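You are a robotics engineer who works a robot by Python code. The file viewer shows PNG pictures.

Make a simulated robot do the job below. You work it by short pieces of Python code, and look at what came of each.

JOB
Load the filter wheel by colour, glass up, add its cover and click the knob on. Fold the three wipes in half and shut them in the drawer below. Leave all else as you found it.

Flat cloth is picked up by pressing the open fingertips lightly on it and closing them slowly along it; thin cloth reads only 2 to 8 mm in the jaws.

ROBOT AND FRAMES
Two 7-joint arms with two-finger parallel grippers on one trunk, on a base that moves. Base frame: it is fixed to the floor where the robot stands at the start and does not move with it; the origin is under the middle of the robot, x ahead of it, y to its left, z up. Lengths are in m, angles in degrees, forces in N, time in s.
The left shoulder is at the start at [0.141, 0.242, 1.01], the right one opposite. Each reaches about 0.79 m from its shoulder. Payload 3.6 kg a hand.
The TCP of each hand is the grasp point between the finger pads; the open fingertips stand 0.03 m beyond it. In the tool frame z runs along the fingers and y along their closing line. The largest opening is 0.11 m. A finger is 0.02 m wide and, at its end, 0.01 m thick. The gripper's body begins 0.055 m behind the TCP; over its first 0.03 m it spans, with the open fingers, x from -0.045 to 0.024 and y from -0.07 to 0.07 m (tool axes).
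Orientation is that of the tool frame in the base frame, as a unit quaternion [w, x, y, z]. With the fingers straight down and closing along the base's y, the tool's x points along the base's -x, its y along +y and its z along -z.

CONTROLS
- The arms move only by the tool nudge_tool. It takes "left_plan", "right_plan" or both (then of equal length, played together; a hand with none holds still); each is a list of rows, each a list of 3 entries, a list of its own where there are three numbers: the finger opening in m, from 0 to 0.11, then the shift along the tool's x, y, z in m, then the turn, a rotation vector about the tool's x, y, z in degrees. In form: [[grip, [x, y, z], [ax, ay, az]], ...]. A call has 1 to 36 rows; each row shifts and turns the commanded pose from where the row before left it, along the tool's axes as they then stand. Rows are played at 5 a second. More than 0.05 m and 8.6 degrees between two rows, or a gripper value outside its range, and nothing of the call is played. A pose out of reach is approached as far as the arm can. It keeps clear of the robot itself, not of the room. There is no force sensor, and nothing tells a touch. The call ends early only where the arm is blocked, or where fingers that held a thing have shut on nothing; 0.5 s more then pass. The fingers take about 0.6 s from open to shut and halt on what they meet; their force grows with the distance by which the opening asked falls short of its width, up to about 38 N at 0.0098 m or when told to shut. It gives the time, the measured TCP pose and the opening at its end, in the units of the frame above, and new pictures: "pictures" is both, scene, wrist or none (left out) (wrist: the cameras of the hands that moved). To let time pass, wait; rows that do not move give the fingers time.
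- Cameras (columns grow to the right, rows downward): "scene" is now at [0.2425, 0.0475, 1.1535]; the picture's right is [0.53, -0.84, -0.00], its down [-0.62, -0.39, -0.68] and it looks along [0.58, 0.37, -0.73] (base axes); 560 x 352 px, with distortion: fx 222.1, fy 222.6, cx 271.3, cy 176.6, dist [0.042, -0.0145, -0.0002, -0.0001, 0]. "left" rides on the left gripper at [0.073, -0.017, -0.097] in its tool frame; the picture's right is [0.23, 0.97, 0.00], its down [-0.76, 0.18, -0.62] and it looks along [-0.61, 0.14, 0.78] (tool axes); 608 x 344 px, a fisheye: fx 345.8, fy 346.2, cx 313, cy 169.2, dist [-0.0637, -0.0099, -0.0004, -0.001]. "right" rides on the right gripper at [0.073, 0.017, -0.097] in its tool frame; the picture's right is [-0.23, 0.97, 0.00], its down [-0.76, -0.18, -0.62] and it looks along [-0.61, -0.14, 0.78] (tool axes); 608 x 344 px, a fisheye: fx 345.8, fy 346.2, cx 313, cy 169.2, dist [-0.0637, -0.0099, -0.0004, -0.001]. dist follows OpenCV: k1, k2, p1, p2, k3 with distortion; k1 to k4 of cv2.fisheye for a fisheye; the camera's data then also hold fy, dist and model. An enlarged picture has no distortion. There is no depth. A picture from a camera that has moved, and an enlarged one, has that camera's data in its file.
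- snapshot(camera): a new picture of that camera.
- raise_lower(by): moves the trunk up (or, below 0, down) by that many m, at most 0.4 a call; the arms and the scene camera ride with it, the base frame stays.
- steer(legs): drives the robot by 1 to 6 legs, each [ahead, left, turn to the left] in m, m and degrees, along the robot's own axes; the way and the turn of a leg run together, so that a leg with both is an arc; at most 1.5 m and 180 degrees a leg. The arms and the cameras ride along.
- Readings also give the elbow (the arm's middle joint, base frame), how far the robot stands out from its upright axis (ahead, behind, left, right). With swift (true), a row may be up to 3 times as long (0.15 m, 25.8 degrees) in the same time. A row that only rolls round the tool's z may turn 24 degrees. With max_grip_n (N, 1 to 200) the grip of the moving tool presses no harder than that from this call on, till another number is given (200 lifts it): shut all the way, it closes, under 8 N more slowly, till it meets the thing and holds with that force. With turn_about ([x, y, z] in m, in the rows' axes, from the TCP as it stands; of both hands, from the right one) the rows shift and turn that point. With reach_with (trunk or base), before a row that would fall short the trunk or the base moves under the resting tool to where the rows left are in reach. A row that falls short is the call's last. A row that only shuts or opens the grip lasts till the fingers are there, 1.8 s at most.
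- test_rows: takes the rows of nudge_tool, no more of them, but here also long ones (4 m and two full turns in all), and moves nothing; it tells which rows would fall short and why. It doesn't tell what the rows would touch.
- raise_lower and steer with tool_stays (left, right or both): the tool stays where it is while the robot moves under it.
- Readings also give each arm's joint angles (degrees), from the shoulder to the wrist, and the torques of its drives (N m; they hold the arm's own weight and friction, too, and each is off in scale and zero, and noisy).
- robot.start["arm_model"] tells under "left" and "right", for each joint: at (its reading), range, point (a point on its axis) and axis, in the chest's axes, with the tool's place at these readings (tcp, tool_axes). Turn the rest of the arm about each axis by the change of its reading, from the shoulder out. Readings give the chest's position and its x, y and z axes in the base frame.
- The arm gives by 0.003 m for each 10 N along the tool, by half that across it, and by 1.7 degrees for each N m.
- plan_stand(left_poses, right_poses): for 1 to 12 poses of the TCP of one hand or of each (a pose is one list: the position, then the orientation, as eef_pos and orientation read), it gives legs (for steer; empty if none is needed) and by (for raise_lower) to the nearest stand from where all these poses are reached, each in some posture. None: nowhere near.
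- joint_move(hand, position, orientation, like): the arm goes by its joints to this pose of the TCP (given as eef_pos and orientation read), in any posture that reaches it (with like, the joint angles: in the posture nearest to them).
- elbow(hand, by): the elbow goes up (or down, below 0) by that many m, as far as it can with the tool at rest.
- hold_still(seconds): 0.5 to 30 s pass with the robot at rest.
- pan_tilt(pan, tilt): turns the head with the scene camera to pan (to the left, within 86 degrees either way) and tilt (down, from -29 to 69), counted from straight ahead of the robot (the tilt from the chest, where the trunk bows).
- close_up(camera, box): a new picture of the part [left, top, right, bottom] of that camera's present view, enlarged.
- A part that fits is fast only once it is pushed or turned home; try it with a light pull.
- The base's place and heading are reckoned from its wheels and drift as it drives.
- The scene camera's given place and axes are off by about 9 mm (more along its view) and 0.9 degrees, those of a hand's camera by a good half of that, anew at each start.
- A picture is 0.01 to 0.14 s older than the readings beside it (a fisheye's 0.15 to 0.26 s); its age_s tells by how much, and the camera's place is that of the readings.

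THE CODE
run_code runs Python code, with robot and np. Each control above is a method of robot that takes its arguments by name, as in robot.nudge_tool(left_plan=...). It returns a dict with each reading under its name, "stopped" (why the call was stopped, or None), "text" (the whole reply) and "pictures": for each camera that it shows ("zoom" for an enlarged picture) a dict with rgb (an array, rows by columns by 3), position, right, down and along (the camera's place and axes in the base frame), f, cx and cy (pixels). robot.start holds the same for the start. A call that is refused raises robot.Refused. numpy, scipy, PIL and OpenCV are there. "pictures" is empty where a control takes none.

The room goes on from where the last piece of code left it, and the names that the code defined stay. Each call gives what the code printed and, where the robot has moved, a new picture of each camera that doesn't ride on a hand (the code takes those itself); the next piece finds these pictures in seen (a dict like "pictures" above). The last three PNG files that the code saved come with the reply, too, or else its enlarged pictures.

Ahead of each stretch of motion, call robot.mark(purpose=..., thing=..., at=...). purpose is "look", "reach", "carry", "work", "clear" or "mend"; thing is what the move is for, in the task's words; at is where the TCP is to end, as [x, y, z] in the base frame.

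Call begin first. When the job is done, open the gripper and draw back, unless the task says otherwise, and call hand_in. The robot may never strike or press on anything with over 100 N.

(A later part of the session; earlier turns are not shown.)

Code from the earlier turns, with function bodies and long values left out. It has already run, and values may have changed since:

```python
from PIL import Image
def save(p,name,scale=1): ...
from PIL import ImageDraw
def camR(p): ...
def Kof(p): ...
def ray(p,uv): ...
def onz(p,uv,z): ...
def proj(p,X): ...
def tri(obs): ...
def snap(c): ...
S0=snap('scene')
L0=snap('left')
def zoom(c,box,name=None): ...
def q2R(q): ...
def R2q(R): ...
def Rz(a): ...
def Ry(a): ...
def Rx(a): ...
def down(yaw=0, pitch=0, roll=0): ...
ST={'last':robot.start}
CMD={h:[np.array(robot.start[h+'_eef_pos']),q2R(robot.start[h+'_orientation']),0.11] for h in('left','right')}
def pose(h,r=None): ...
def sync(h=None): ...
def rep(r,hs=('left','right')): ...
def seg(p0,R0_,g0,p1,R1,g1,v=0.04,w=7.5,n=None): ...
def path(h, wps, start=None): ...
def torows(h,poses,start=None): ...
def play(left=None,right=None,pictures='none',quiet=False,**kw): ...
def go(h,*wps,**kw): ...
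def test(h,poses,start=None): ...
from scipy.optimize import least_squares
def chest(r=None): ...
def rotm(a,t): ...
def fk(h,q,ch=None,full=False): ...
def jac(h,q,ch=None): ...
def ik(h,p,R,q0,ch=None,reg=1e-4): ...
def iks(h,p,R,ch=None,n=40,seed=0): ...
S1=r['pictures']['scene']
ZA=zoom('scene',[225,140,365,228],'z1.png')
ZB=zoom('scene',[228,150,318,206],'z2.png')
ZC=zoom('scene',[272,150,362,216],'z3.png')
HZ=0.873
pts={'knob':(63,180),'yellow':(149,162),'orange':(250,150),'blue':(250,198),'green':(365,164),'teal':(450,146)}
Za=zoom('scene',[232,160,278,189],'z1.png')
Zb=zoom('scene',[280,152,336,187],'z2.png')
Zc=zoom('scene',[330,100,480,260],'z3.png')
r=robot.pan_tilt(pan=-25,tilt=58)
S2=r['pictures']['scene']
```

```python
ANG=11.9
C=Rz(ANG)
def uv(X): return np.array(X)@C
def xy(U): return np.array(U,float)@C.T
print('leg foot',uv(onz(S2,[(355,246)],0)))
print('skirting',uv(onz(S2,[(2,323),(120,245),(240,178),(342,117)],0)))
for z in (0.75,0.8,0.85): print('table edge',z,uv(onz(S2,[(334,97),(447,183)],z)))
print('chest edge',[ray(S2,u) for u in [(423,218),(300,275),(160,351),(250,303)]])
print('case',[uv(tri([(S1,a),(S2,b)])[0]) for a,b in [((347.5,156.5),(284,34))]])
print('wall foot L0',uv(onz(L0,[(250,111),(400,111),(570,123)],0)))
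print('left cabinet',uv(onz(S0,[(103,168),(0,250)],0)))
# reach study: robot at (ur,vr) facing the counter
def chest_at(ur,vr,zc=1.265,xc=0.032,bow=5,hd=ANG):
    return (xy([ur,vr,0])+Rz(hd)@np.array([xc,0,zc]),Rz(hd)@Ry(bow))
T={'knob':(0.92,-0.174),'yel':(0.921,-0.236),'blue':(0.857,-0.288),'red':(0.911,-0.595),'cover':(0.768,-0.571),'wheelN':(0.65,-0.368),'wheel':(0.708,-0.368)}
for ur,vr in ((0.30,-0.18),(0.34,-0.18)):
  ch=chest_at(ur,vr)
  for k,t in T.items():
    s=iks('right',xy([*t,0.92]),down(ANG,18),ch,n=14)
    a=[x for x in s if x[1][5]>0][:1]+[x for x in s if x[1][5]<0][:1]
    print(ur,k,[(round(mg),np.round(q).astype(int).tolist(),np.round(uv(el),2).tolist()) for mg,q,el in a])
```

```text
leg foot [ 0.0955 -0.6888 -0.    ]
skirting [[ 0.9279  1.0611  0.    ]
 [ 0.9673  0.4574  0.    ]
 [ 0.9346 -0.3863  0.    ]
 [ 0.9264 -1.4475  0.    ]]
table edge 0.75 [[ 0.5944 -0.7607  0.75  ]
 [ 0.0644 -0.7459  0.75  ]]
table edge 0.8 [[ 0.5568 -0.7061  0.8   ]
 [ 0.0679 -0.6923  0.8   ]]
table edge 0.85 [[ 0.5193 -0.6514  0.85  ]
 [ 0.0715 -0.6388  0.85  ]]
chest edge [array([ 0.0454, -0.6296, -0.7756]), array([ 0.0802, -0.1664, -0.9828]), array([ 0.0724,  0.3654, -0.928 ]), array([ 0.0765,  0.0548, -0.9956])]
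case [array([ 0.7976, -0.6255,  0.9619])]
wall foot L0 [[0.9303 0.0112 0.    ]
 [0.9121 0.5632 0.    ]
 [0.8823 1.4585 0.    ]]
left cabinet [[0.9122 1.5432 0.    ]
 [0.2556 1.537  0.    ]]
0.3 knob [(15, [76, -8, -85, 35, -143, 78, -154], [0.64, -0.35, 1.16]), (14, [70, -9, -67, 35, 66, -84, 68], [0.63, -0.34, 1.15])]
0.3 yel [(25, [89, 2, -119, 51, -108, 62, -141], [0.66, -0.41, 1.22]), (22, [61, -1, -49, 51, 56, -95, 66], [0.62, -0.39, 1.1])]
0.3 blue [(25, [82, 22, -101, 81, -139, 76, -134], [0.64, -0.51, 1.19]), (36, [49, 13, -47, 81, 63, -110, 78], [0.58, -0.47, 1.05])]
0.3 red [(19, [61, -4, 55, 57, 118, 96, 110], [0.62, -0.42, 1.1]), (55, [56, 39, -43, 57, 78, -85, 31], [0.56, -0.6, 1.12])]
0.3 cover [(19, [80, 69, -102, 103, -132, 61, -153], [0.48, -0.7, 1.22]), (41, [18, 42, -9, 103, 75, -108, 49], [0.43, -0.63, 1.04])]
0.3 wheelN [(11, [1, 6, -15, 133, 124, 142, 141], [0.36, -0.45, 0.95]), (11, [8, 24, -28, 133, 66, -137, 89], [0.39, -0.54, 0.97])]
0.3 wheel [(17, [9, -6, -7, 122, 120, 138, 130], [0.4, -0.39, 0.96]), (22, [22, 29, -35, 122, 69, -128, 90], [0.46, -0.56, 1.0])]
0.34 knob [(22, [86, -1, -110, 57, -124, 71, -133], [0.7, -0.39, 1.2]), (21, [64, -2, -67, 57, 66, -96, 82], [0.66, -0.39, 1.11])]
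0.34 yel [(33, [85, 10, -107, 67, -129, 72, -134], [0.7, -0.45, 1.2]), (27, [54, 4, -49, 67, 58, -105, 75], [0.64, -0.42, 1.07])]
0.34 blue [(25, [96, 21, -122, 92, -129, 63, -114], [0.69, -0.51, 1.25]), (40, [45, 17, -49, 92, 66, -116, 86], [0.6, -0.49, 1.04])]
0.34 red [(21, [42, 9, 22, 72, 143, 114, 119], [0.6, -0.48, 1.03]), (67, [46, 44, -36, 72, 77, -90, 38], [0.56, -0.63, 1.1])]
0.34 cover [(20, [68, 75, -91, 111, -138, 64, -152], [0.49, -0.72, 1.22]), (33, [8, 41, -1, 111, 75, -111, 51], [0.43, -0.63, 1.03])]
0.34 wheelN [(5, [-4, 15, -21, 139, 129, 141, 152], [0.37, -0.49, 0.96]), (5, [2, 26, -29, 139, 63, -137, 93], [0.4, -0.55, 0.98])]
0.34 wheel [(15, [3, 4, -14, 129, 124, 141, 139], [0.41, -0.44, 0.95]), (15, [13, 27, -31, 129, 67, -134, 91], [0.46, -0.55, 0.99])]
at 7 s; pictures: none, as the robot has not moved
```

```python
for t in ([0.38,-0.28,1.04],[0.42,-0.26,1.03]):
    s=iks('right',t,down(0,20),n=40)
    for mg,q,el in s[:14]: print(t,round(mg),np.round(q),el)
```

```text
[0.38, -0.28, 1.04] 6 [  25.   48.  -18.  138.  106. -143.  103.] [ 0.1515 -0.4679  1.071 ]
[0.38, -0.28, 1.04] 6 [  27.   51.  -21.  138.  103. -137.  102.] [ 0.1523 -0.4792  1.0856]
[0.38, -0.28, 1.04] 6 [  32.   58.  -29.  138.   99. -126.   99.] [ 0.155  -0.4997  1.1189]
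[0.38, -0.28, 1.04] 6 [  33.   59.  -30.  138.   99. -125.   99.] [ 0.1554 -0.5019  1.1232]
[0.38, -0.28, 1.04] 6 [  35.   61.  -33.  138.   98. -122.   99.] [ 0.1563 -0.5064  1.1327]
[0.38, -0.28, 1.04] 6 [  47.   67.  -47.  138.   95. -111.   97.] [ 0.1609 -0.5206  1.1719]
[0.38, -0.28, 1.04] 6 [  55.   69.  -57.  138.   94. -106.   97.] [ 0.1635 -0.5251  1.1909]
[0.38, -0.28, 1.04] 6 [ 76.  72. -80. 138.  92. -97.  97.] [ 0.1691 -0.5299  1.2283]
[0.38, -0.28, 1.04] 6 [ 92.  72. -98. 138.  90. -91.  96.] [ 0.1734 -0.5301  1.2536]
[0.38, -0.28, 1.04] 6 [  50.   68.  -50.  138. -156.  110. -153.] [ 0.1617 -0.5222  1.178 ]
[0.38, -0.28, 1.04] 6 [  64.   71.  -66.  138. -151.  102. -147.] [ 0.1659 -0.528   1.208 ]
[0.38, -0.28, 1.04] 6 [  65.   71.  -68.  138. -150.  101. -146.] [ 0.1663 -0.5283  1.2103]
[0.38, -0.28, 1.04] 6 [  46.   66.  -46.  138. -158.  112. -156.] [ 0.1604 -0.5196  1.1681]
[0.38, -0.28, 1.04] 6 [  95.   72. -101.  138. -143.   90. -136.] [ 0.1742 -0.5299  1.2584]
[0.42, -0.26, 1.03] 15 [  31.   41.  -23.  129.  101. -144.  101.] [ 0.1833 -0.4373  1.0572]
[0.42, -0.26, 1.03] 15 [  33.   43.  -25.  129.  100. -141.  100.] [ 0.1843 -0.4447  1.0652]
[0.42, -0.26, 1.03] 15 [  36.   47.  -30.  129.   98. -134.   99.] [ 0.187  -0.461   1.0853]
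[0.42, -0.26, 1.03] 15 [  38.   50.  -34.  129.   97. -129.   98.] [ 0.1888 -0.4699  1.0985]
[0.42, -0.26, 1.03] 15 [  39.   51.  -35.  129.   96. -128.   98.] [ 0.1893 -0.4721  1.1019]
[0.42, -0.26, 1.03] 15 [  42.   53.  -39.  129.   95. -124.   98.] [ 0.1914 -0.4802  1.1162]
[0.42, -0.26, 1.03] 15 [  44.   54.  -42.  129.   95. -122.   97.] [ 0.1924 -0.4839  1.1233]
[0.42, -0.26, 1.03] 15 [ 81.  64. -86. 129.  90. -95.  96.] [ 0.2096 -0.5096  1.2273]
[0.42, -0.26, 1.03] 15 [ 114.   60. -124.  129.   87.  -76.   97.] [ 0.2243 -0.4994  1.3055]
[0.42, -0.26, 1.03] 14 [ 101.   63. -109.  130. -140.   84. -132.] [ 0.2178 -0.5069  1.272 ]
[0.42, -0.26, 1.03] 14 [ 115.   60. -125.  130. -135.   75. -125.] [ 0.2249 -0.4985  1.3088]
[0.42, -0.26, 1.03] 14 [ 117.   59. -127.  130. -135.   74. -124.] [ 0.2258 -0.4969  1.3136]
[0.42, -0.26, 1.03] 14 [  74.   64.  -77.  130. -150.   99. -145.] [ 0.2065 -0.5086  1.2099]
[0.42, -0.26, 1.03] 13 [  70.   63.  -74.  130. -151.  101. -146.] [ 0.2051 -0.5076  1.202 ]
at 7 s; pictures: none, as the robot has not moved
```

```python
t=[0.41,-0.28,1.05]
robot.mark(purpose='reach',thing='filters',at=t)
r=robot.joint_move(hand='right',position=t,orientation=R2q(down(0,20)),like=[44,56,-42,131,95,-120,97])
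CMD['right'][0]=np.array(t);CMD['right'][1]=down(0,20)
rep(r);print(r['right_elbow'],r['stands out'],r['chest position'])
S3=snap('scene');save(S3,'s.png',2)
R1=snap('right');save(R1,'r.png',2)
```

```text
t 12.4 stopped: None
  left [0.3331 0.3041 0.9968] err mm [-0.4 -0.8  0.4] deg [ 0.1  0.1 -0.2] gap 0.1098 j [-49.0, 118.3, 29.9, 132.1, -115.7, 69.3, -135.4] tq [9.11, 4.51, 5.25, -0.24, -0.01, 0.03, 0.06]
  right [ 0.4105 -0.2803  1.05  ] err mm [ 0.5 -0.3  0. ] deg [-0.2 -0.   0.1] gap 0.1098 j [46.5, 60.7, -41.6, 131.9, 98.9, -118.6, 96.0] tq [7.75, 7.05, 5.69, 1.46, -0.19, -0.03, 0.14]
[0.1801, -0.504, 1.1521] [0.43, 0.27, 0.59, 0.58] [0.0312, -0.0002, 1.2657]
at 12 s; pictures: scene, s.png, r.png
```

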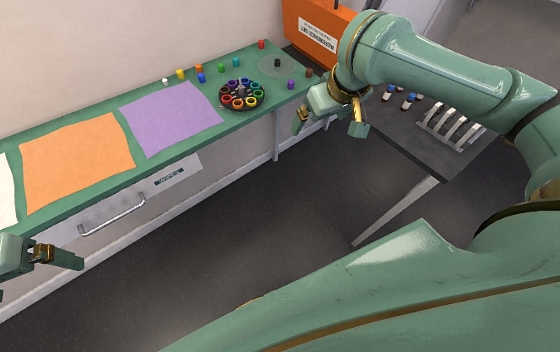

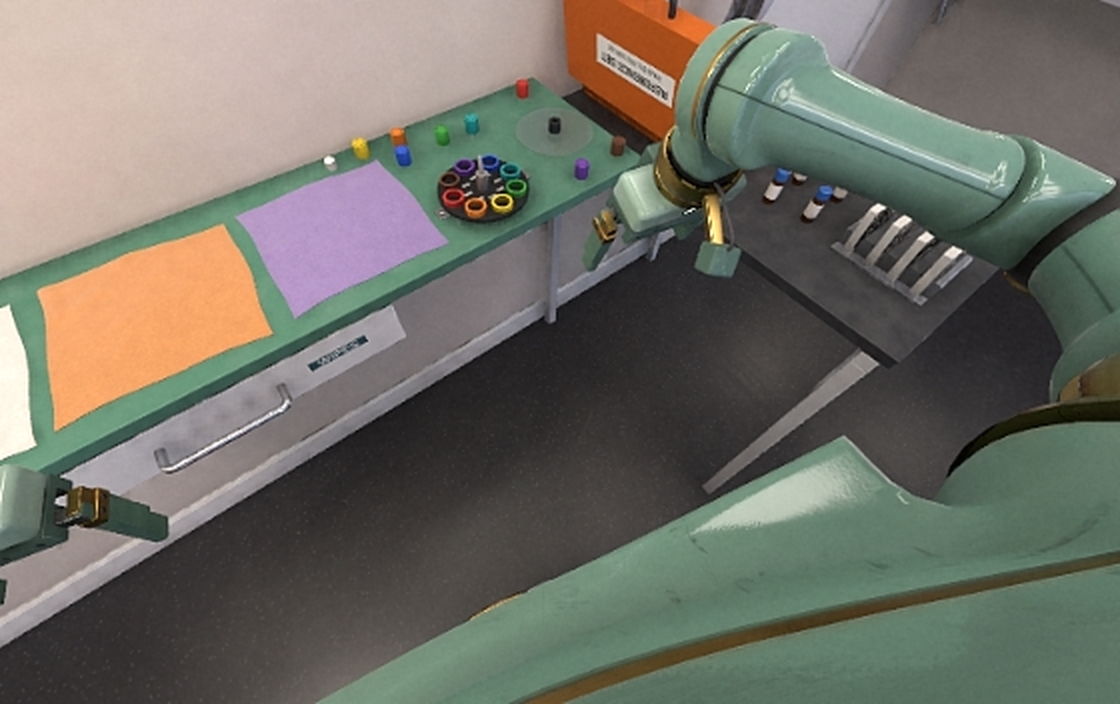

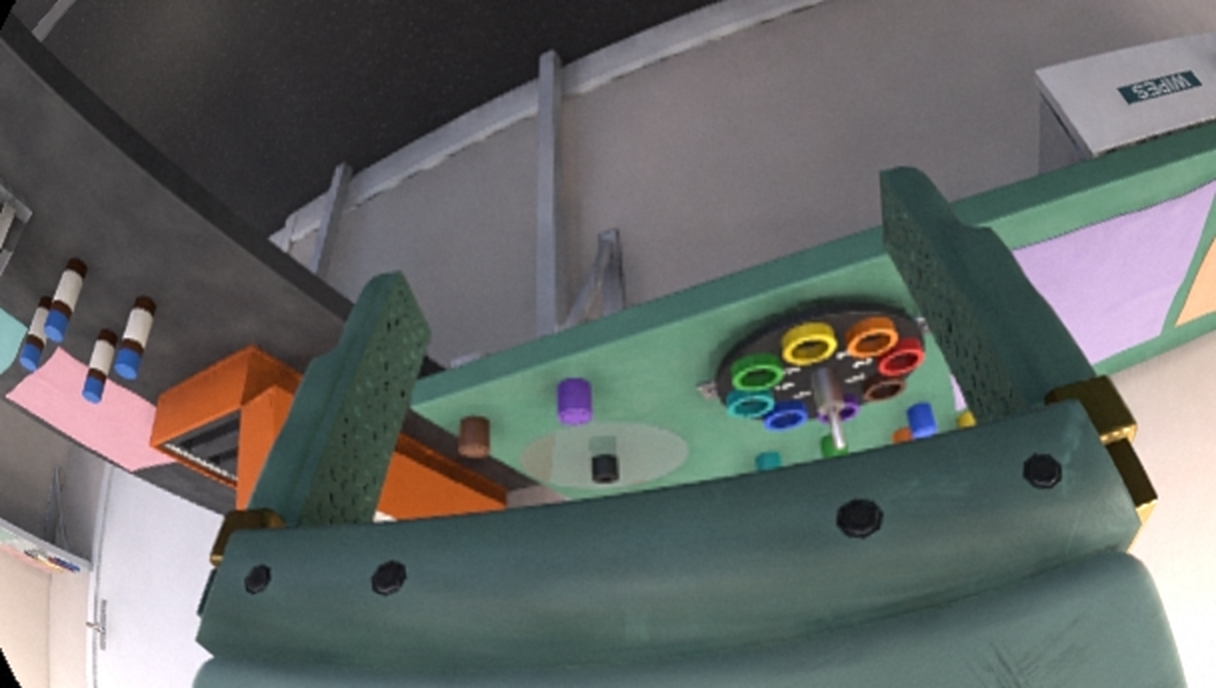

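```python
Zv=zoom('scene',[272,55,328,95],'z1.png')
Zw=zoom('right',[215,175,355,255],'z2.png')
Zx=zoom('right',[340,135,480,235],'z3.png')
print(Zv['rgb'].shape,Zw['rgb'].shape,Zx['rgb'].shape)
```

```text
(350, 560, 3) (608, 608, 3) (608, 608, 3)
at 12 s; pictures: z1.png, z2.png, z3.png
```

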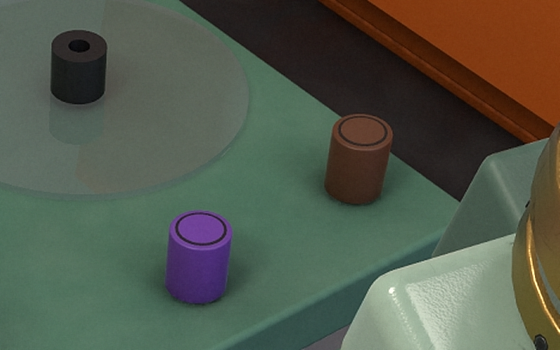

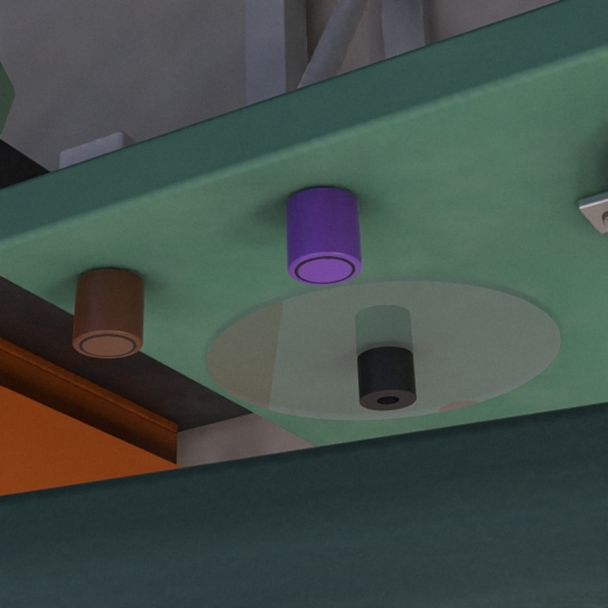

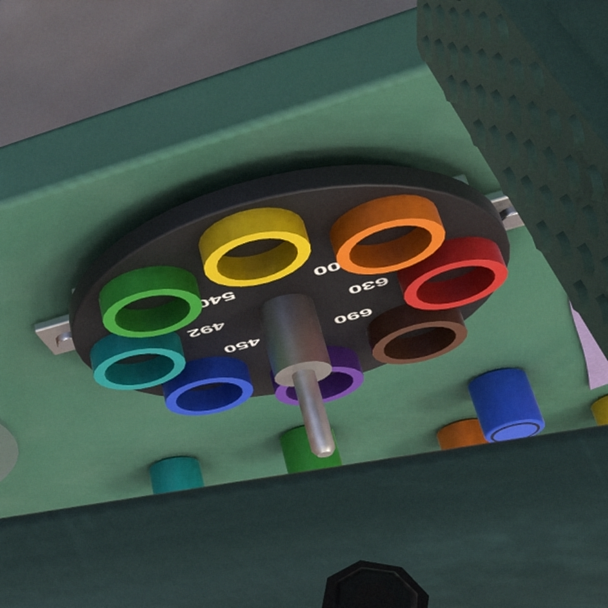

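```python
Zk=zoom('right',[60,150,270,290],'z1.png')
Zk2=zoom('scene',[270,0,400,90],'z2.png')
Image.fromarray(Zc['rgb']).save('z3.png')
print('violet top',tri([(Zv,(201,228)),(Zw,(325,268))]))
print('brown top',tri([(Zv,(362,130)),(Zw,(107,343))]))
print('cover top',tri([(Zv,(79,45)),(Zw,(388,400))]))
print('spindle top',tri([(ZC,(200,195)),(Zx,(323,452))]))
print('yellow ring',tri([(ZC,(234,302)),(Zx,(256,259))]))
print('red ring',tri([(ZC,(117,269)),(Zx,(455,283))]))
print('teal ring',tri([(ZC,(267,231)),(Zx,(138,369))]))
print('blue top',tri([(Za,(440,203)),(Zx,(515,430))]))
```

```text
violet top (array([ 0.6873, -0.3665,  0.9316]), [0.004, 0.004])
brown top (array([ 0.715 , -0.4497,  0.9319]), [0.0052, 0.0052])
cover top (array([ 0.822 , -0.3803,  0.9254]), [0.0049, 0.0049])
spindle top (array([ 0.7337, -0.2012,  0.9606]), [0.0008, 0.0008])
yellow ring (array([ 0.6805, -0.2136,  0.9142]), [0.0006, 0.0006])
red ring (array([ 0.724 , -0.1466,  0.9123]), [0.0006, 0.0006])
teal ring (array([ 0.7449, -0.2548,  0.9154]), [0.0006, 0.0006])
blue top (array([ 0.8735, -0.102 ,  0.9133]), [0.002, 0.002])
at 12 s; pictures: z1.png, z2.png, z3.png
```

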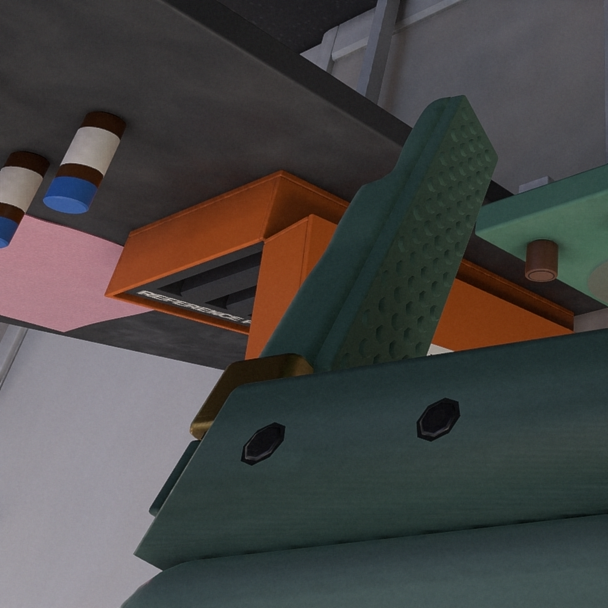

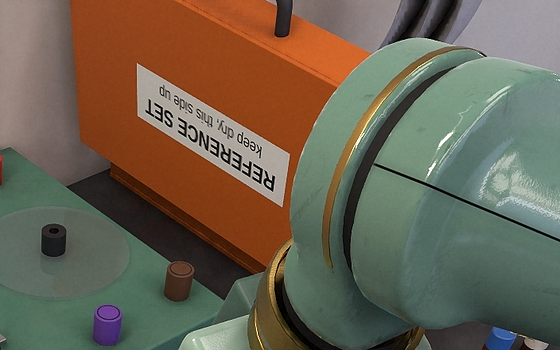

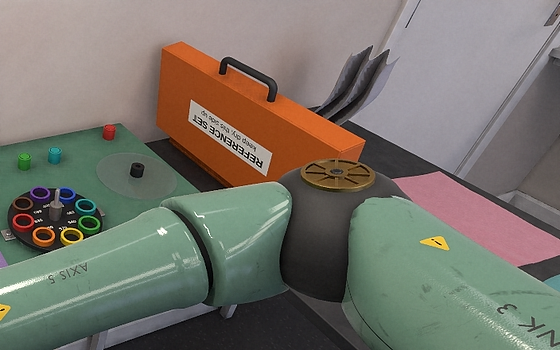

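```python
X,e=tri([(Zk2,(111,178)),(Zk,(574,330))]);print('far base',uv(X),e)
X,e=tri([(Zk2,(79,143)),(Zc,(156,127))]);print('far lid bottom',uv(X),e)
for z in (0.78,0.82,0.86):
    print(z,'near base',uv(onz(Zk,(281,172),z)),'far base',uv(onz(Zk2,(111,178),z)),uv(onz(Zk,(574,330),z)))
print('bottles',[uv(tri([(S3,a),(R1,b)])[0]) for a,b in [((411.5,95.5),(28,164)),((391,87),(63,184)),((403,109),(39,132)),((384,100),(73,151))]])
def onv(p,px,v):
    d=uv(ray(p,px));o=uv(p['position']);return o+d*(v-o[1])/d[1]
for v in (-0.68,-0.72,-0.76):
    print(v,[onv(Zc,px,v) for px in [(162,47),(351,151),(156,127),(225,58)]],onv(Zk,(311,213),v))
```

```text
far base [ 0.8111 -0.6877  0.8939] [0.0001, 0.0001]
far lid bottom [ 0.8545 -0.6726  0.9134] [0.0048, 0.0048]
0.78 near base [ 0.5729 -0.8455  0.78  ] far base [ 0.9703 -0.8309  0.78  ] [ 1.1008 -0.8765  0.78  ]
0.82 near base [ 0.5341 -0.783   0.82  ] far base [ 0.9144 -0.7805  0.82  ] [ 0.9992 -0.8103  0.82  ]
0.86 near base [ 0.4953 -0.7204  0.86  ] far base [ 0.8585 -0.7301  0.86  ] [ 0.8975 -0.7441  0.86  ]
bottles [array([ 0.353 , -0.8556,  0.869 ]), array([ 0.4111, -0.7937,  0.8956]), array([ 0.3592, -0.8849,  0.7881]), array([ 0.4276, -0.8362,  0.8098])]
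-0.68 [array([ 0.9029, -0.68  ,  1.0666]), array([ 0.4926, -0.68  ,  1.0731]), array([ 0.8694, -0.68  ,  0.9021]), array([ 0.7421, -0.68  ,  1.1064])] [ 0.4962 -0.68    0.9028]
-0.72 [array([ 0.9507, -0.72  ,  1.0438]), array([ 0.5147, -0.72  ,  1.0507]), array([ 0.9152, -0.72  ,  0.8689]), array([ 0.7798, -0.72  ,  1.086 ])] [ 0.5238 -0.72    0.879 ]
-0.76 [array([ 0.9986, -0.76  ,  1.0209]), array([ 0.5367, -0.76  ,  1.0282]), array([ 0.9609, -0.76  ,  0.8357]), array([ 0.8176, -0.76  ,  1.0657])] [ 0.5515 -0.76    0.8553]
at 12 s; pictures: none, as the robot has not moved
```

```python
def base(r=None):
    r=r or ST['last']; return np.array(r['robot x, y, heading'])
def leg_to(x,y,hd):
    b=base(); th=hd-b[2]
    d=Rz(-(b[2]+th/2))@np.array([x-b[0],y-b[1],0]); s=np.sinc(np.radians(th/2)/np.pi)
    return [float(d[0]/s),float(d[1]/s),float(th)]
g=xy([0.30,-0.14,0]); lg=leg_to(g[0],g[1],ANG); print(lg)
robot.mark(purpose='reach',thing='filters and filter wheel',at=xy([0.71,-0.42,1.05]).tolist())
r=robot.steer(legs=[lg]); ST['last']=r; sync(); rep(r); print(base(),uv([*base()[:2],0]),r['chest position'])
S4=r['pictures']['scene'];save(S4,'s.png',2)
R2=snap('right');save(R2,'r.png',2)
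```

```text
[0.31153057498085, -0.1087228815714584, 11.8]
t 16.4 stopped: None
  left [0.5853 0.2914 0.9966] err mm [0. 0. 0.] deg [0. 0. 0.] gap 0.1098 j [-49.1, 118.3, 29.9, 132.1, -115.6, 69.3, -135.4] tq [9.42, 4.08, 5.22, -0.11, 0.0, 0.03, 0.04]
  right [ 0.7824 -0.2636  1.0501] err mm [0. 0. 0.] deg [0. 0. 0.] gap 0.1098 j [46.6, 60.7, -41.7, 131.8, 98.9, -118.7, 96.0] tq [7.37, 8.0, 5.89, 1.3, -0.26, -0.05, 0.11]
[ 0.3228 -0.0754 12.    ] [ 0.3003 -0.1403  0.    ] [0.3533, -0.069, 1.2656]
at 16 s; pictures: scene, s.png, r.png
```

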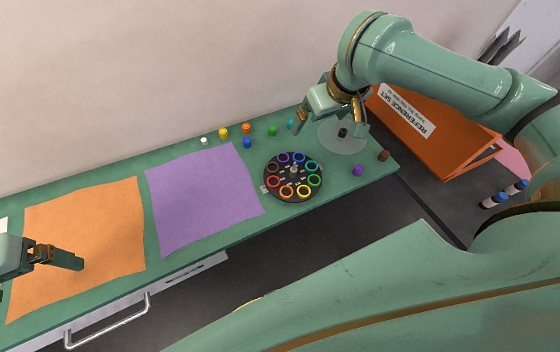

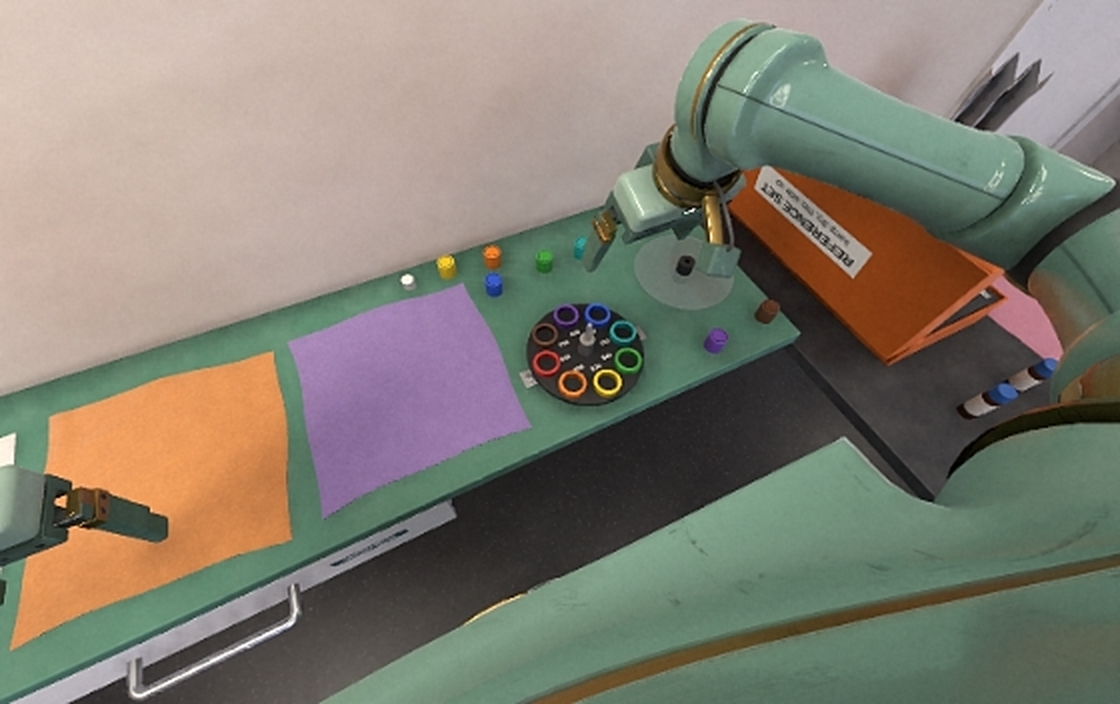

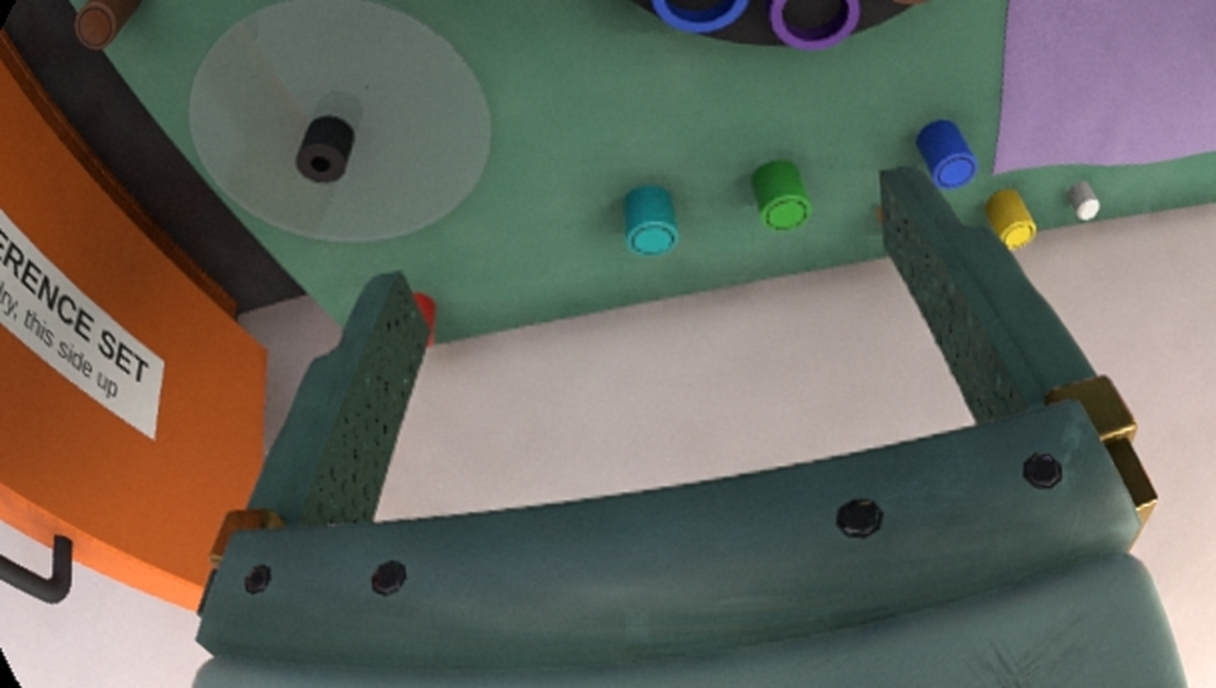

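```python
W1=zoom('scene',[250,148,338,203],'z1.png')
F1=zoom('scene',[196,108,300,173],'z2.png')
G1=zoom('scene',[310,110,400,182],'z3.png')
HA=zoom('right',[300,0,440,140],'ha.png')
HB=zoom('right',[440,30,570,160],'hb.png')
HC=zoom('right',[30,0,250,130],'hc.png')
```

```text
at 16 s; pictures: ha.png, hb.png, hc.png
```

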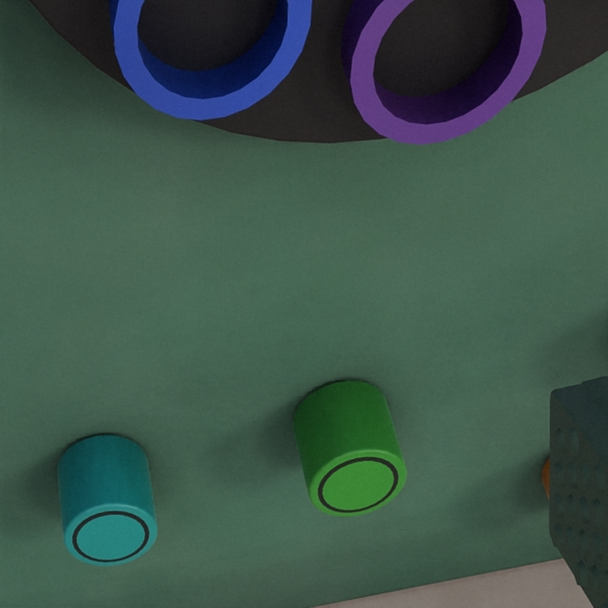

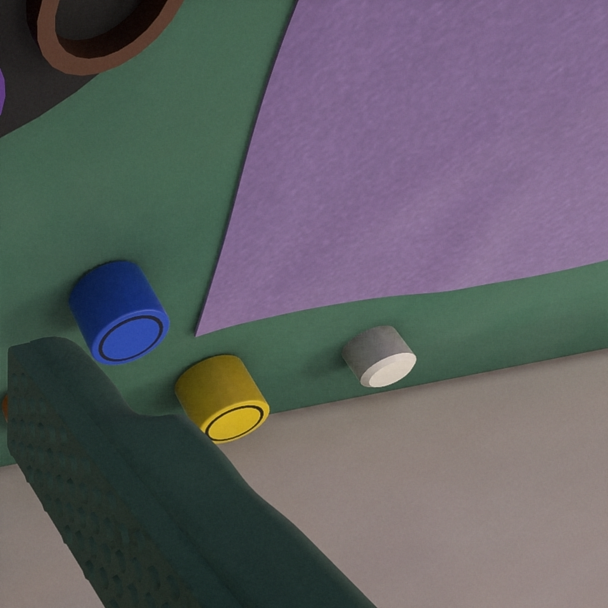

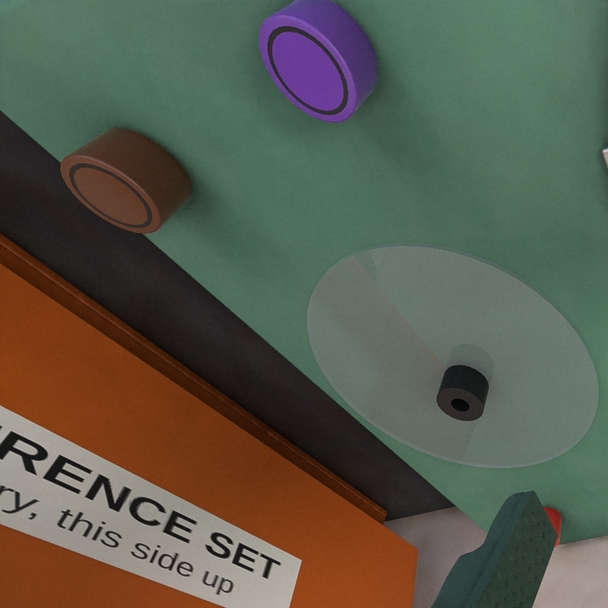

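View /workdir/runs/start0/z1.png

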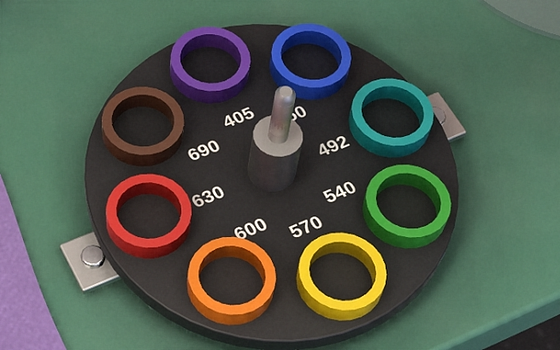

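View /workdir/runs/start0/z2.png

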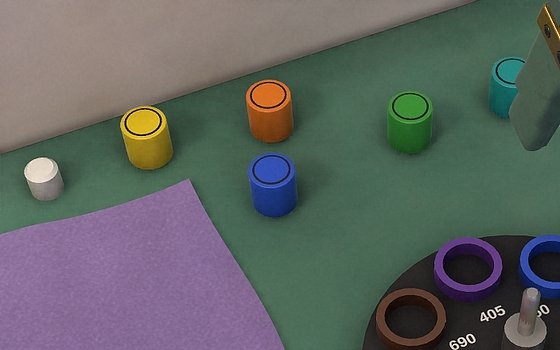

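View /workdir/runs/start0/z3.png

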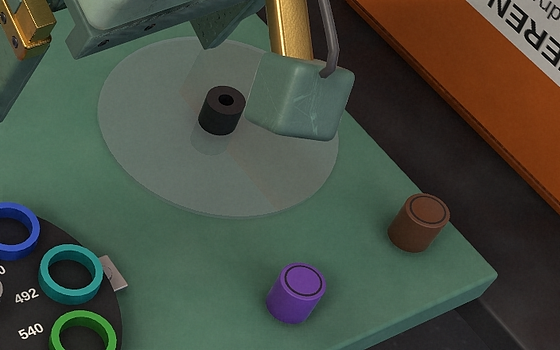

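```python
from scipy.ndimage import map_coordinates, gaussian_filter, gaussian_filter1d
def samp(img,uvs):
    return np.stack([map_coordinates(img[...,c],[uvs[...,1],uvs[...,0]],order=1,mode='nearest') for c in range(3)],-1)
def circ(c,r,th,A=None):
    A=np.eye(3) if A is None else A
    return np.array(c)+np.multiply.outer(r*np.cos(th),A[:,0])+np.multiply.outer(r*np.sin(th),A[:,1])
def fitc(p,c0,r0,mode='dark',rng=(0.003,0.0015,0.0007),th=None,A=None,fixr=False):
    # circle in the plane through c0 (axes A); mode dark line / edge / 'up' brighter outward / 'dn'
    img=gaussian_filter(p['rgb'].astype(float),(0.7,0.7,0)); A=np.eye(3) if A is None else A
    th=np.linspace(0,2*np.pi,90,endpoint=False) if th is None else th
    c=np.array(c0,float);r=r0;H,W=img.shape[:2]
    for g in rng:
        s=np.linspace(-g,g,61); dirs=circ(np.zeros(3),1,th,A)
        X=c+(r+s)[None,:,None]*dirs[:,None,:]
        U=proj(p,X.reshape(-1,3)).reshape(len(th),len(s),2); I=samp(img,U)
        ok=(U[...,0]>1).all(1)&(U[...,0]<W-2).all(1)&(U[...,1]>1).all(1)&(U[...,1]<H-2).all(1)
        if mode=='dark': sc=-gaussian_filter1d(I.sum(-1),1.5,axis=1)
        elif mode=='edge': sc=np.linalg.norm(gaussian_filter1d(I,1.5,axis=1,order=1),axis=-1)
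        elif mode=='up': sc=gaussian_filter1d(I.sum(-1),1.5,axis=1,order=1)
        else: sc=-gaussian_filter1d(I.sum(-1),1.5,axis=1,order=1)
        k=sc.argmax(1); ok&=(k>0)&(k<len(s)-1)
        P=((r+s[k])[:,None]*np.c_[np.cos(th),np.sin(th)])[ok]
        f=lambda x: np.hypot(P[:,0]-x[0],P[:,1]-x[1])-(r0 if fixr else x[2])
        o=least_squares(f,[0,0,r],loss='cauchy',f_scale=g/8)
        c=c+A[:,0]*o.x[0]+A[:,1]*o.x[1]; r=r0 if fixr else o.x[2]; res=np.median(np.abs(f(o.x)))
    return c,r,res,ok.sum()
def draw(p,curves,name,scale=1.5,pts=()):
    im=Image.fromarray(p['rgb']).resize((int(p['rgb'].shape[1]*scale),int(p['rgb'].shape[0]*scale)),Image.LANCZOS); d=ImageDraw.Draw(im)
    for X in curves:
        for u in (proj(p,X).reshape(-1,2)+0.5)*scale-0.5: d.ellipse([u[0]-1,u[1]-1,u[0]+1,u[1]+1],fill=(255,255,255))
    for X in pts:
        u=(proj(p,X)+0.5)*scale-0.5; d.line([u[0]-6,u[1],u[0]+6,u[1]],fill=(255,0,255)); d.line([u[0],u[1]-6,u[0],u[1]+6],fill=(255,0,255))
    im.save(name)
TH=np.linspace(0,2*np.pi,40,endpoint=False)
OBS=[]  # (name, cam, stand, pic, centre, radius)
def addf(name,cam,stand,p,px,z=0.905,r0=0.0095,mode='dark',rng=(0.002,0.001,0.0007)):
    c,r,res,n=fitc(p,onz(p,px,z),r0,mode,rng); OBS.append((name,cam,stand,p,c,r)); print(name,cam,stand,uv(c),round(r*1e3,2),round(res*1e3,3),n); return c,r
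for n,p,px in [('f_yellow',Za,(242,134)),('f_orange',Za,(439,113)),('f_blue',Za,(439,202)),('f_green',Zb,(68,194)),('f_teal',Zb,(206,166)),('f_red',Zb,(454,63)),('f_violet',Zv,(201,228)),('f_brown',Zv,(362,130))]: addf(n,'s',0,p,px)
for n,p,px in [('f_violet',Zw,(325,269)),('f_brown',Zw,(107,343)),('f_blue',Zx,(515,430))]: addf(n,'r',0,p,px)
for n,p,px in [('f_yellow',F1,(144,121)),('f_orange',F1,(268,95)),('f_blue',F1,(272,169)),('f_green',F1,(410,107)),('f_violet',G1,(302,278)),('f_brown',G1,(427,210))]: addf(n,'s',1,p,px)
for n,p,px in [('f_teal',HA,(110,536)),('f_green',HA,(357,484)),('f_blue',HB,(131,338)),('f_yellow',HB,(235,423)),('f_violet',HC,(307,71)),('f_brown',HC,(110,197))]: addf(n,'r',1,p,px)
cur=[]
RN=['violet','blue','teal','green','yellow','orange','red','brown']
for n,px in zip(RN,[(210,59),(311,56),(391,111),(408,200),(342,271),(232,274),(148,209),(143,119)]):
    c,r=addf('r_'+n,'s',1,W1,px,0.903,0.0145,'up'); cur.append(circ(c,r,TH))
draw(W1,cur,'z1.png',2);cur=[]
for n,px in zip(RN[1:],[(209,394),(138,369),(151,311),(256,259),(389,248),(455,283),(419,342)]):
    c,r=addf('r_'+n,'r',0,Zx,px,0.903,0.0145,'up'); cur.append(circ(c,r,TH))
draw(Zx,cur,'z2.png',1.5);cur=[]
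for n,px in zip(RN[:2],[(447,30),(211,19)]):
    c,r=addf('r_'+n,'r',1,HA,px,0.903,0.0145,'up'); cur.append(circ(c,r,TH))
draw(HA,cur+[circ(o[4],o[5],TH) for o in OBS if o[3] is HA],'z3.png',1.5)
```

```text
f_yellow s 0 [ 0.9101 -0.2337  0.905 ] 9.8 0.114 90
f_orange s 0 [ 0.8999 -0.3037  0.905 ] 9.77 0.104 90
f_blue s 0 [ 0.8476 -0.2854  0.905 ] 9.78 0.094 90
f_green s 0 [ 0.858  -0.3725  0.905 ] 9.74 0.106 90
f_teal s 0 [ 0.8578 -0.437   0.905 ] 9.73 0.093 90
f_red s 0 [ 0.8985 -0.5848  0.905 ] 9.72 0.138 88
f_violet s 0 [ 0.628  -0.5314  0.905 ] 9.76 0.098 90
f_brown s 0 [ 0.638  -0.6263  0.905 ] 9.72 0.104 90
f_violet r 0 [ 0.6426 -0.521   0.905 ] 9.89 0.114 90
f_brown r 0 [ 0.6555 -0.6181  0.905 ] 9.94 0.094 82
f_blue r 0 [ 0.8557 -0.2774  0.905 ] 9.76 0.089 61
f_yellow s 1 [ 0.9037 -0.237   0.905 ] 9.77 0.11 90
f_orange s 1 [ 0.8938 -0.3072  0.905 ] 9.74 0.093 90
f_blue s 1 [ 0.8417 -0.2886  0.905 ] 9.75 0.074 90
f_green s 1 [ 0.8524 -0.3759  0.905 ] 9.71 0.116 90
f_violet s 1 [ 0.6239 -0.5247  0.905 ] 9.62 0.086 90
f_brown s 1 [ 0.6342 -0.6187  0.905 ] 9.58 0.098 90
f_teal r 1 [ 0.8624 -0.428   0.905 ] 9.78 0.059 90
f_green r 1 [ 0.8612 -0.3626  0.905 ] 9.81 0.076 90
f_blue r 1 [ 0.8489 -0.275   0.905 ] 9.8 0.078 90
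f_yellow r 1 [ 0.9101 -0.2218  0.905 ] 9.84 0.096 90
f_violet r 1 [ 0.6353 -0.5164  0.905 ] 9.64 0.044 90
f_brown r 1 [ 0.647 -0.611  0.905] 9.64 0.058 90
r_violet s 1 [ 0.7418 -0.3571  0.903 ] 13.18 0.08 90
r_blue s 1 [ 0.7251 -0.3976  0.903 ] 13.16 0.089 90
r_teal s 1 [ 0.6844 -0.4146  0.903 ] 13.12 0.082 90
r_green s 1 [ 0.6436 -0.3981  0.903 ] 13.11 0.076 90
r_yellow s 1 [ 0.6264 -0.3579  0.903 ] 13.12 0.058 90
r_orange s 1 [ 0.643  -0.3175  0.903 ] 13.14 0.064 90
r_red s 1 [ 0.6837 -0.3004  0.903 ] 13.15 0.07 90
r_brown s 1 [ 0.7247 -0.3168  0.903 ] 13.16 0.075 90
r_blue r 0 [ 0.7432 -0.3894  0.903 ] 13.3 0.109 90
r_teal r 0 [ 0.7025 -0.4072  0.903 ] 13.3 0.121 90
r_green r 0 [ 0.6604 -0.391   0.903 ] 13.31 0.089 90
r_yellow r 0 [ 0.642  -0.3503  0.903 ] 13.26 0.07 90
r_orange r 0 [ 0.6578 -0.3091  0.903 ] 13.28 0.101 90
r_red r 0 [ 0.6984 -0.2913  0.903 ] 13.25 0.123 90
r_brown r 0 [ 0.7403 -0.3073  0.903 ] 13.27 0.119 90
r_violet r 1 [ 0.7502 -0.3453  0.903 ] 13.23 0.035 66
r_blue r 1 [ 0.7342 -0.3864  0.903 ] 13.23 0.027 54
at 16 s; pictures: z1.png, z2.png, z3.png
```

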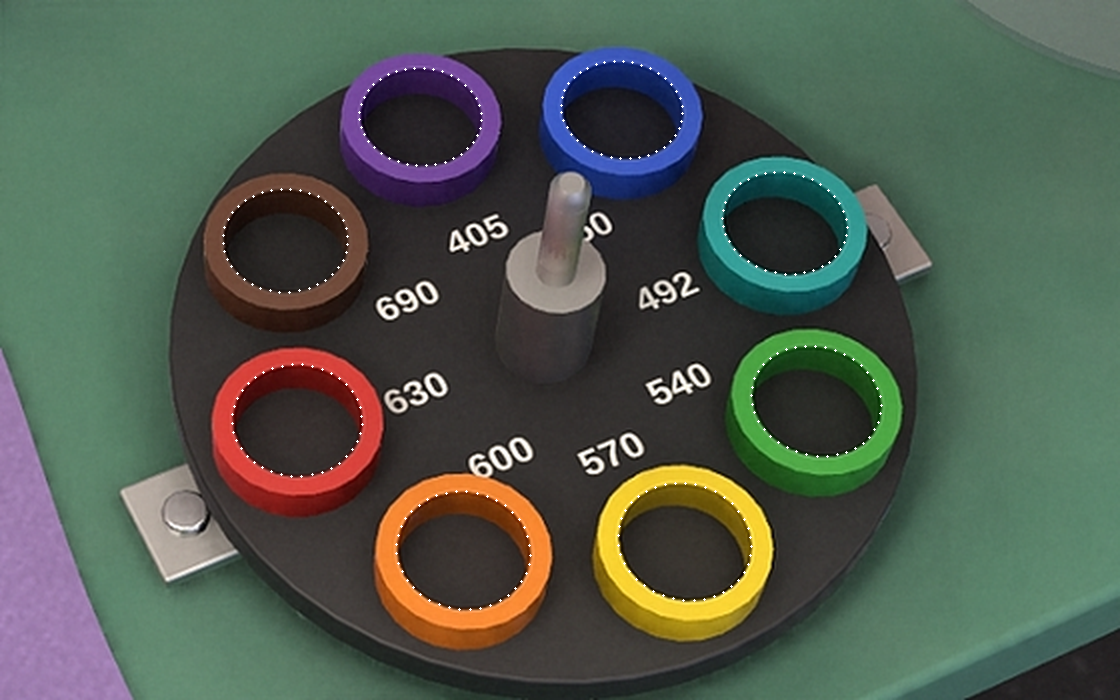

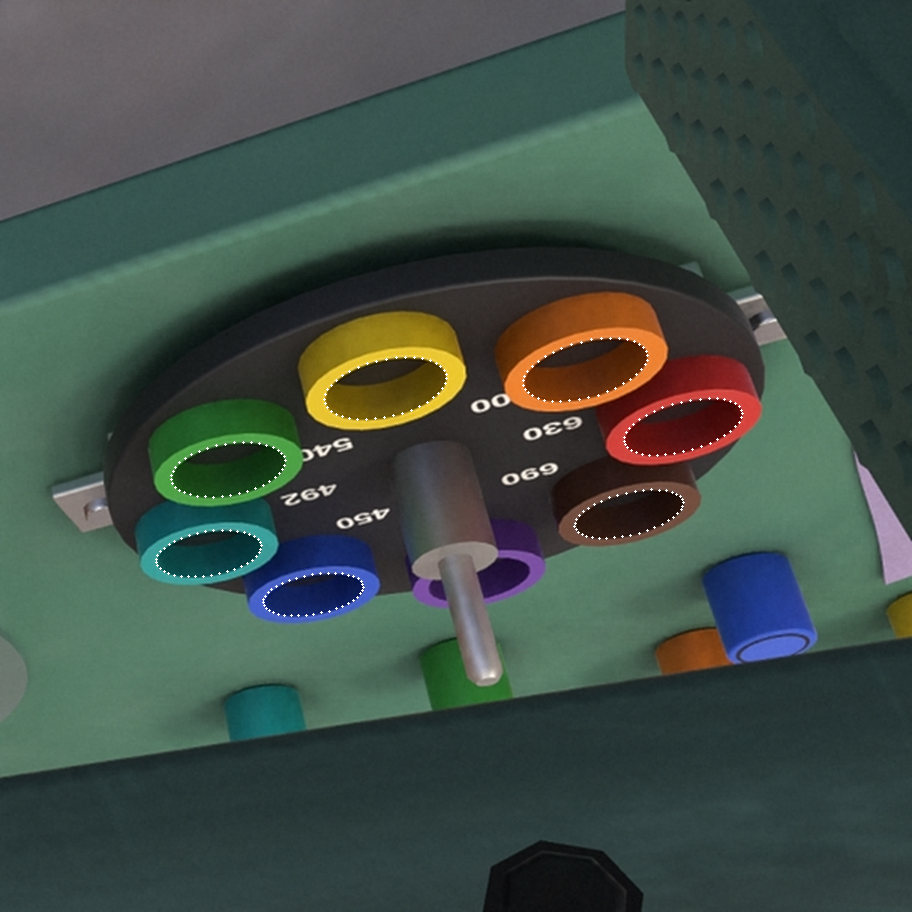

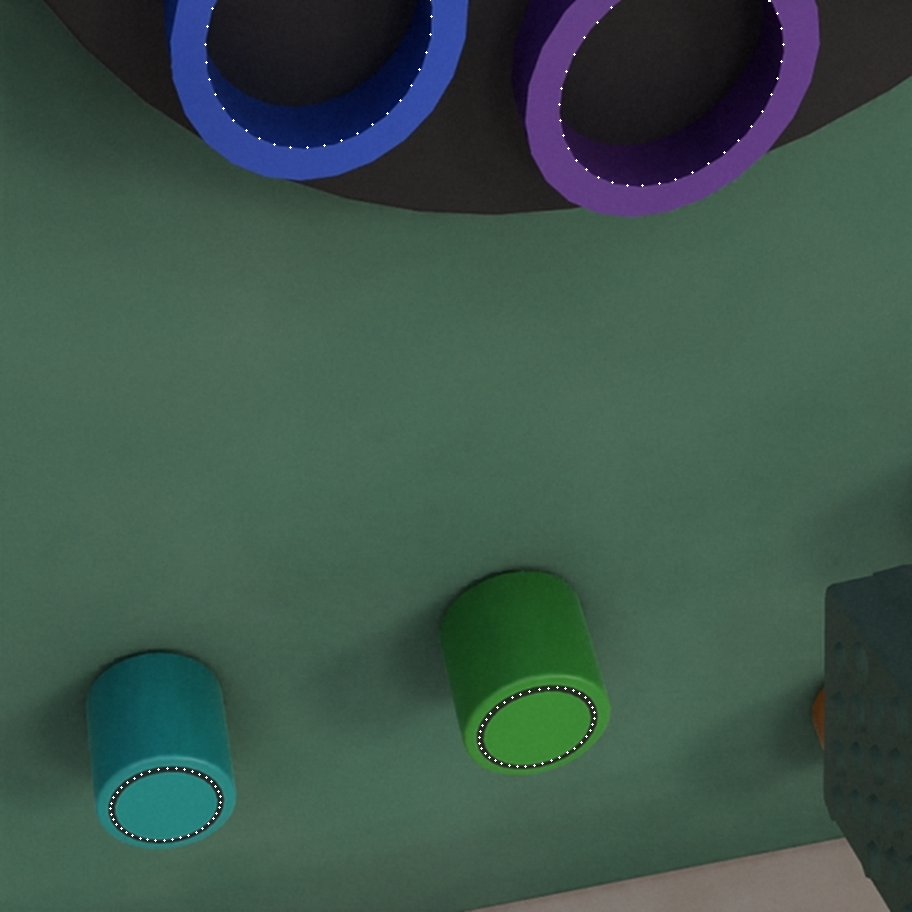

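```python
FT1=zoom('right',[150,125,230,205]);FT2=zoom('right',[425,72,505,152])
pr,Rr=pose('right'); gp=ST['last']['right_finger_gap']
def fingerbox(p,R,gap):
    out=[]
    for s in(-1,1):
        for x in(-0.01,0.01):
            for y in (gap/2,gap/2+0.01):
                out.append(p+np.array([[x,s*y,z] for z in np.linspace(0.03,0,7)])@R.T)
    return out
draw(FT1,fingerbox(pr,Rr,gp),'z1.png',1.5);draw(FT2,fingerbox(pr,Rr,gp),'z2.png',1.5)
print(Rr.T@(R2['position']-pr)); print(Rr.T@camR(R2))
```

```text
[ 0.0734  0.017  -0.0966]
[[-0.227  -0.7613 -0.6074]
 [ 0.9739 -0.1765 -0.1427]
 [ 0.0015 -0.624   0.7815]]
at 16 s; pictures: z1.png, z2.png
```

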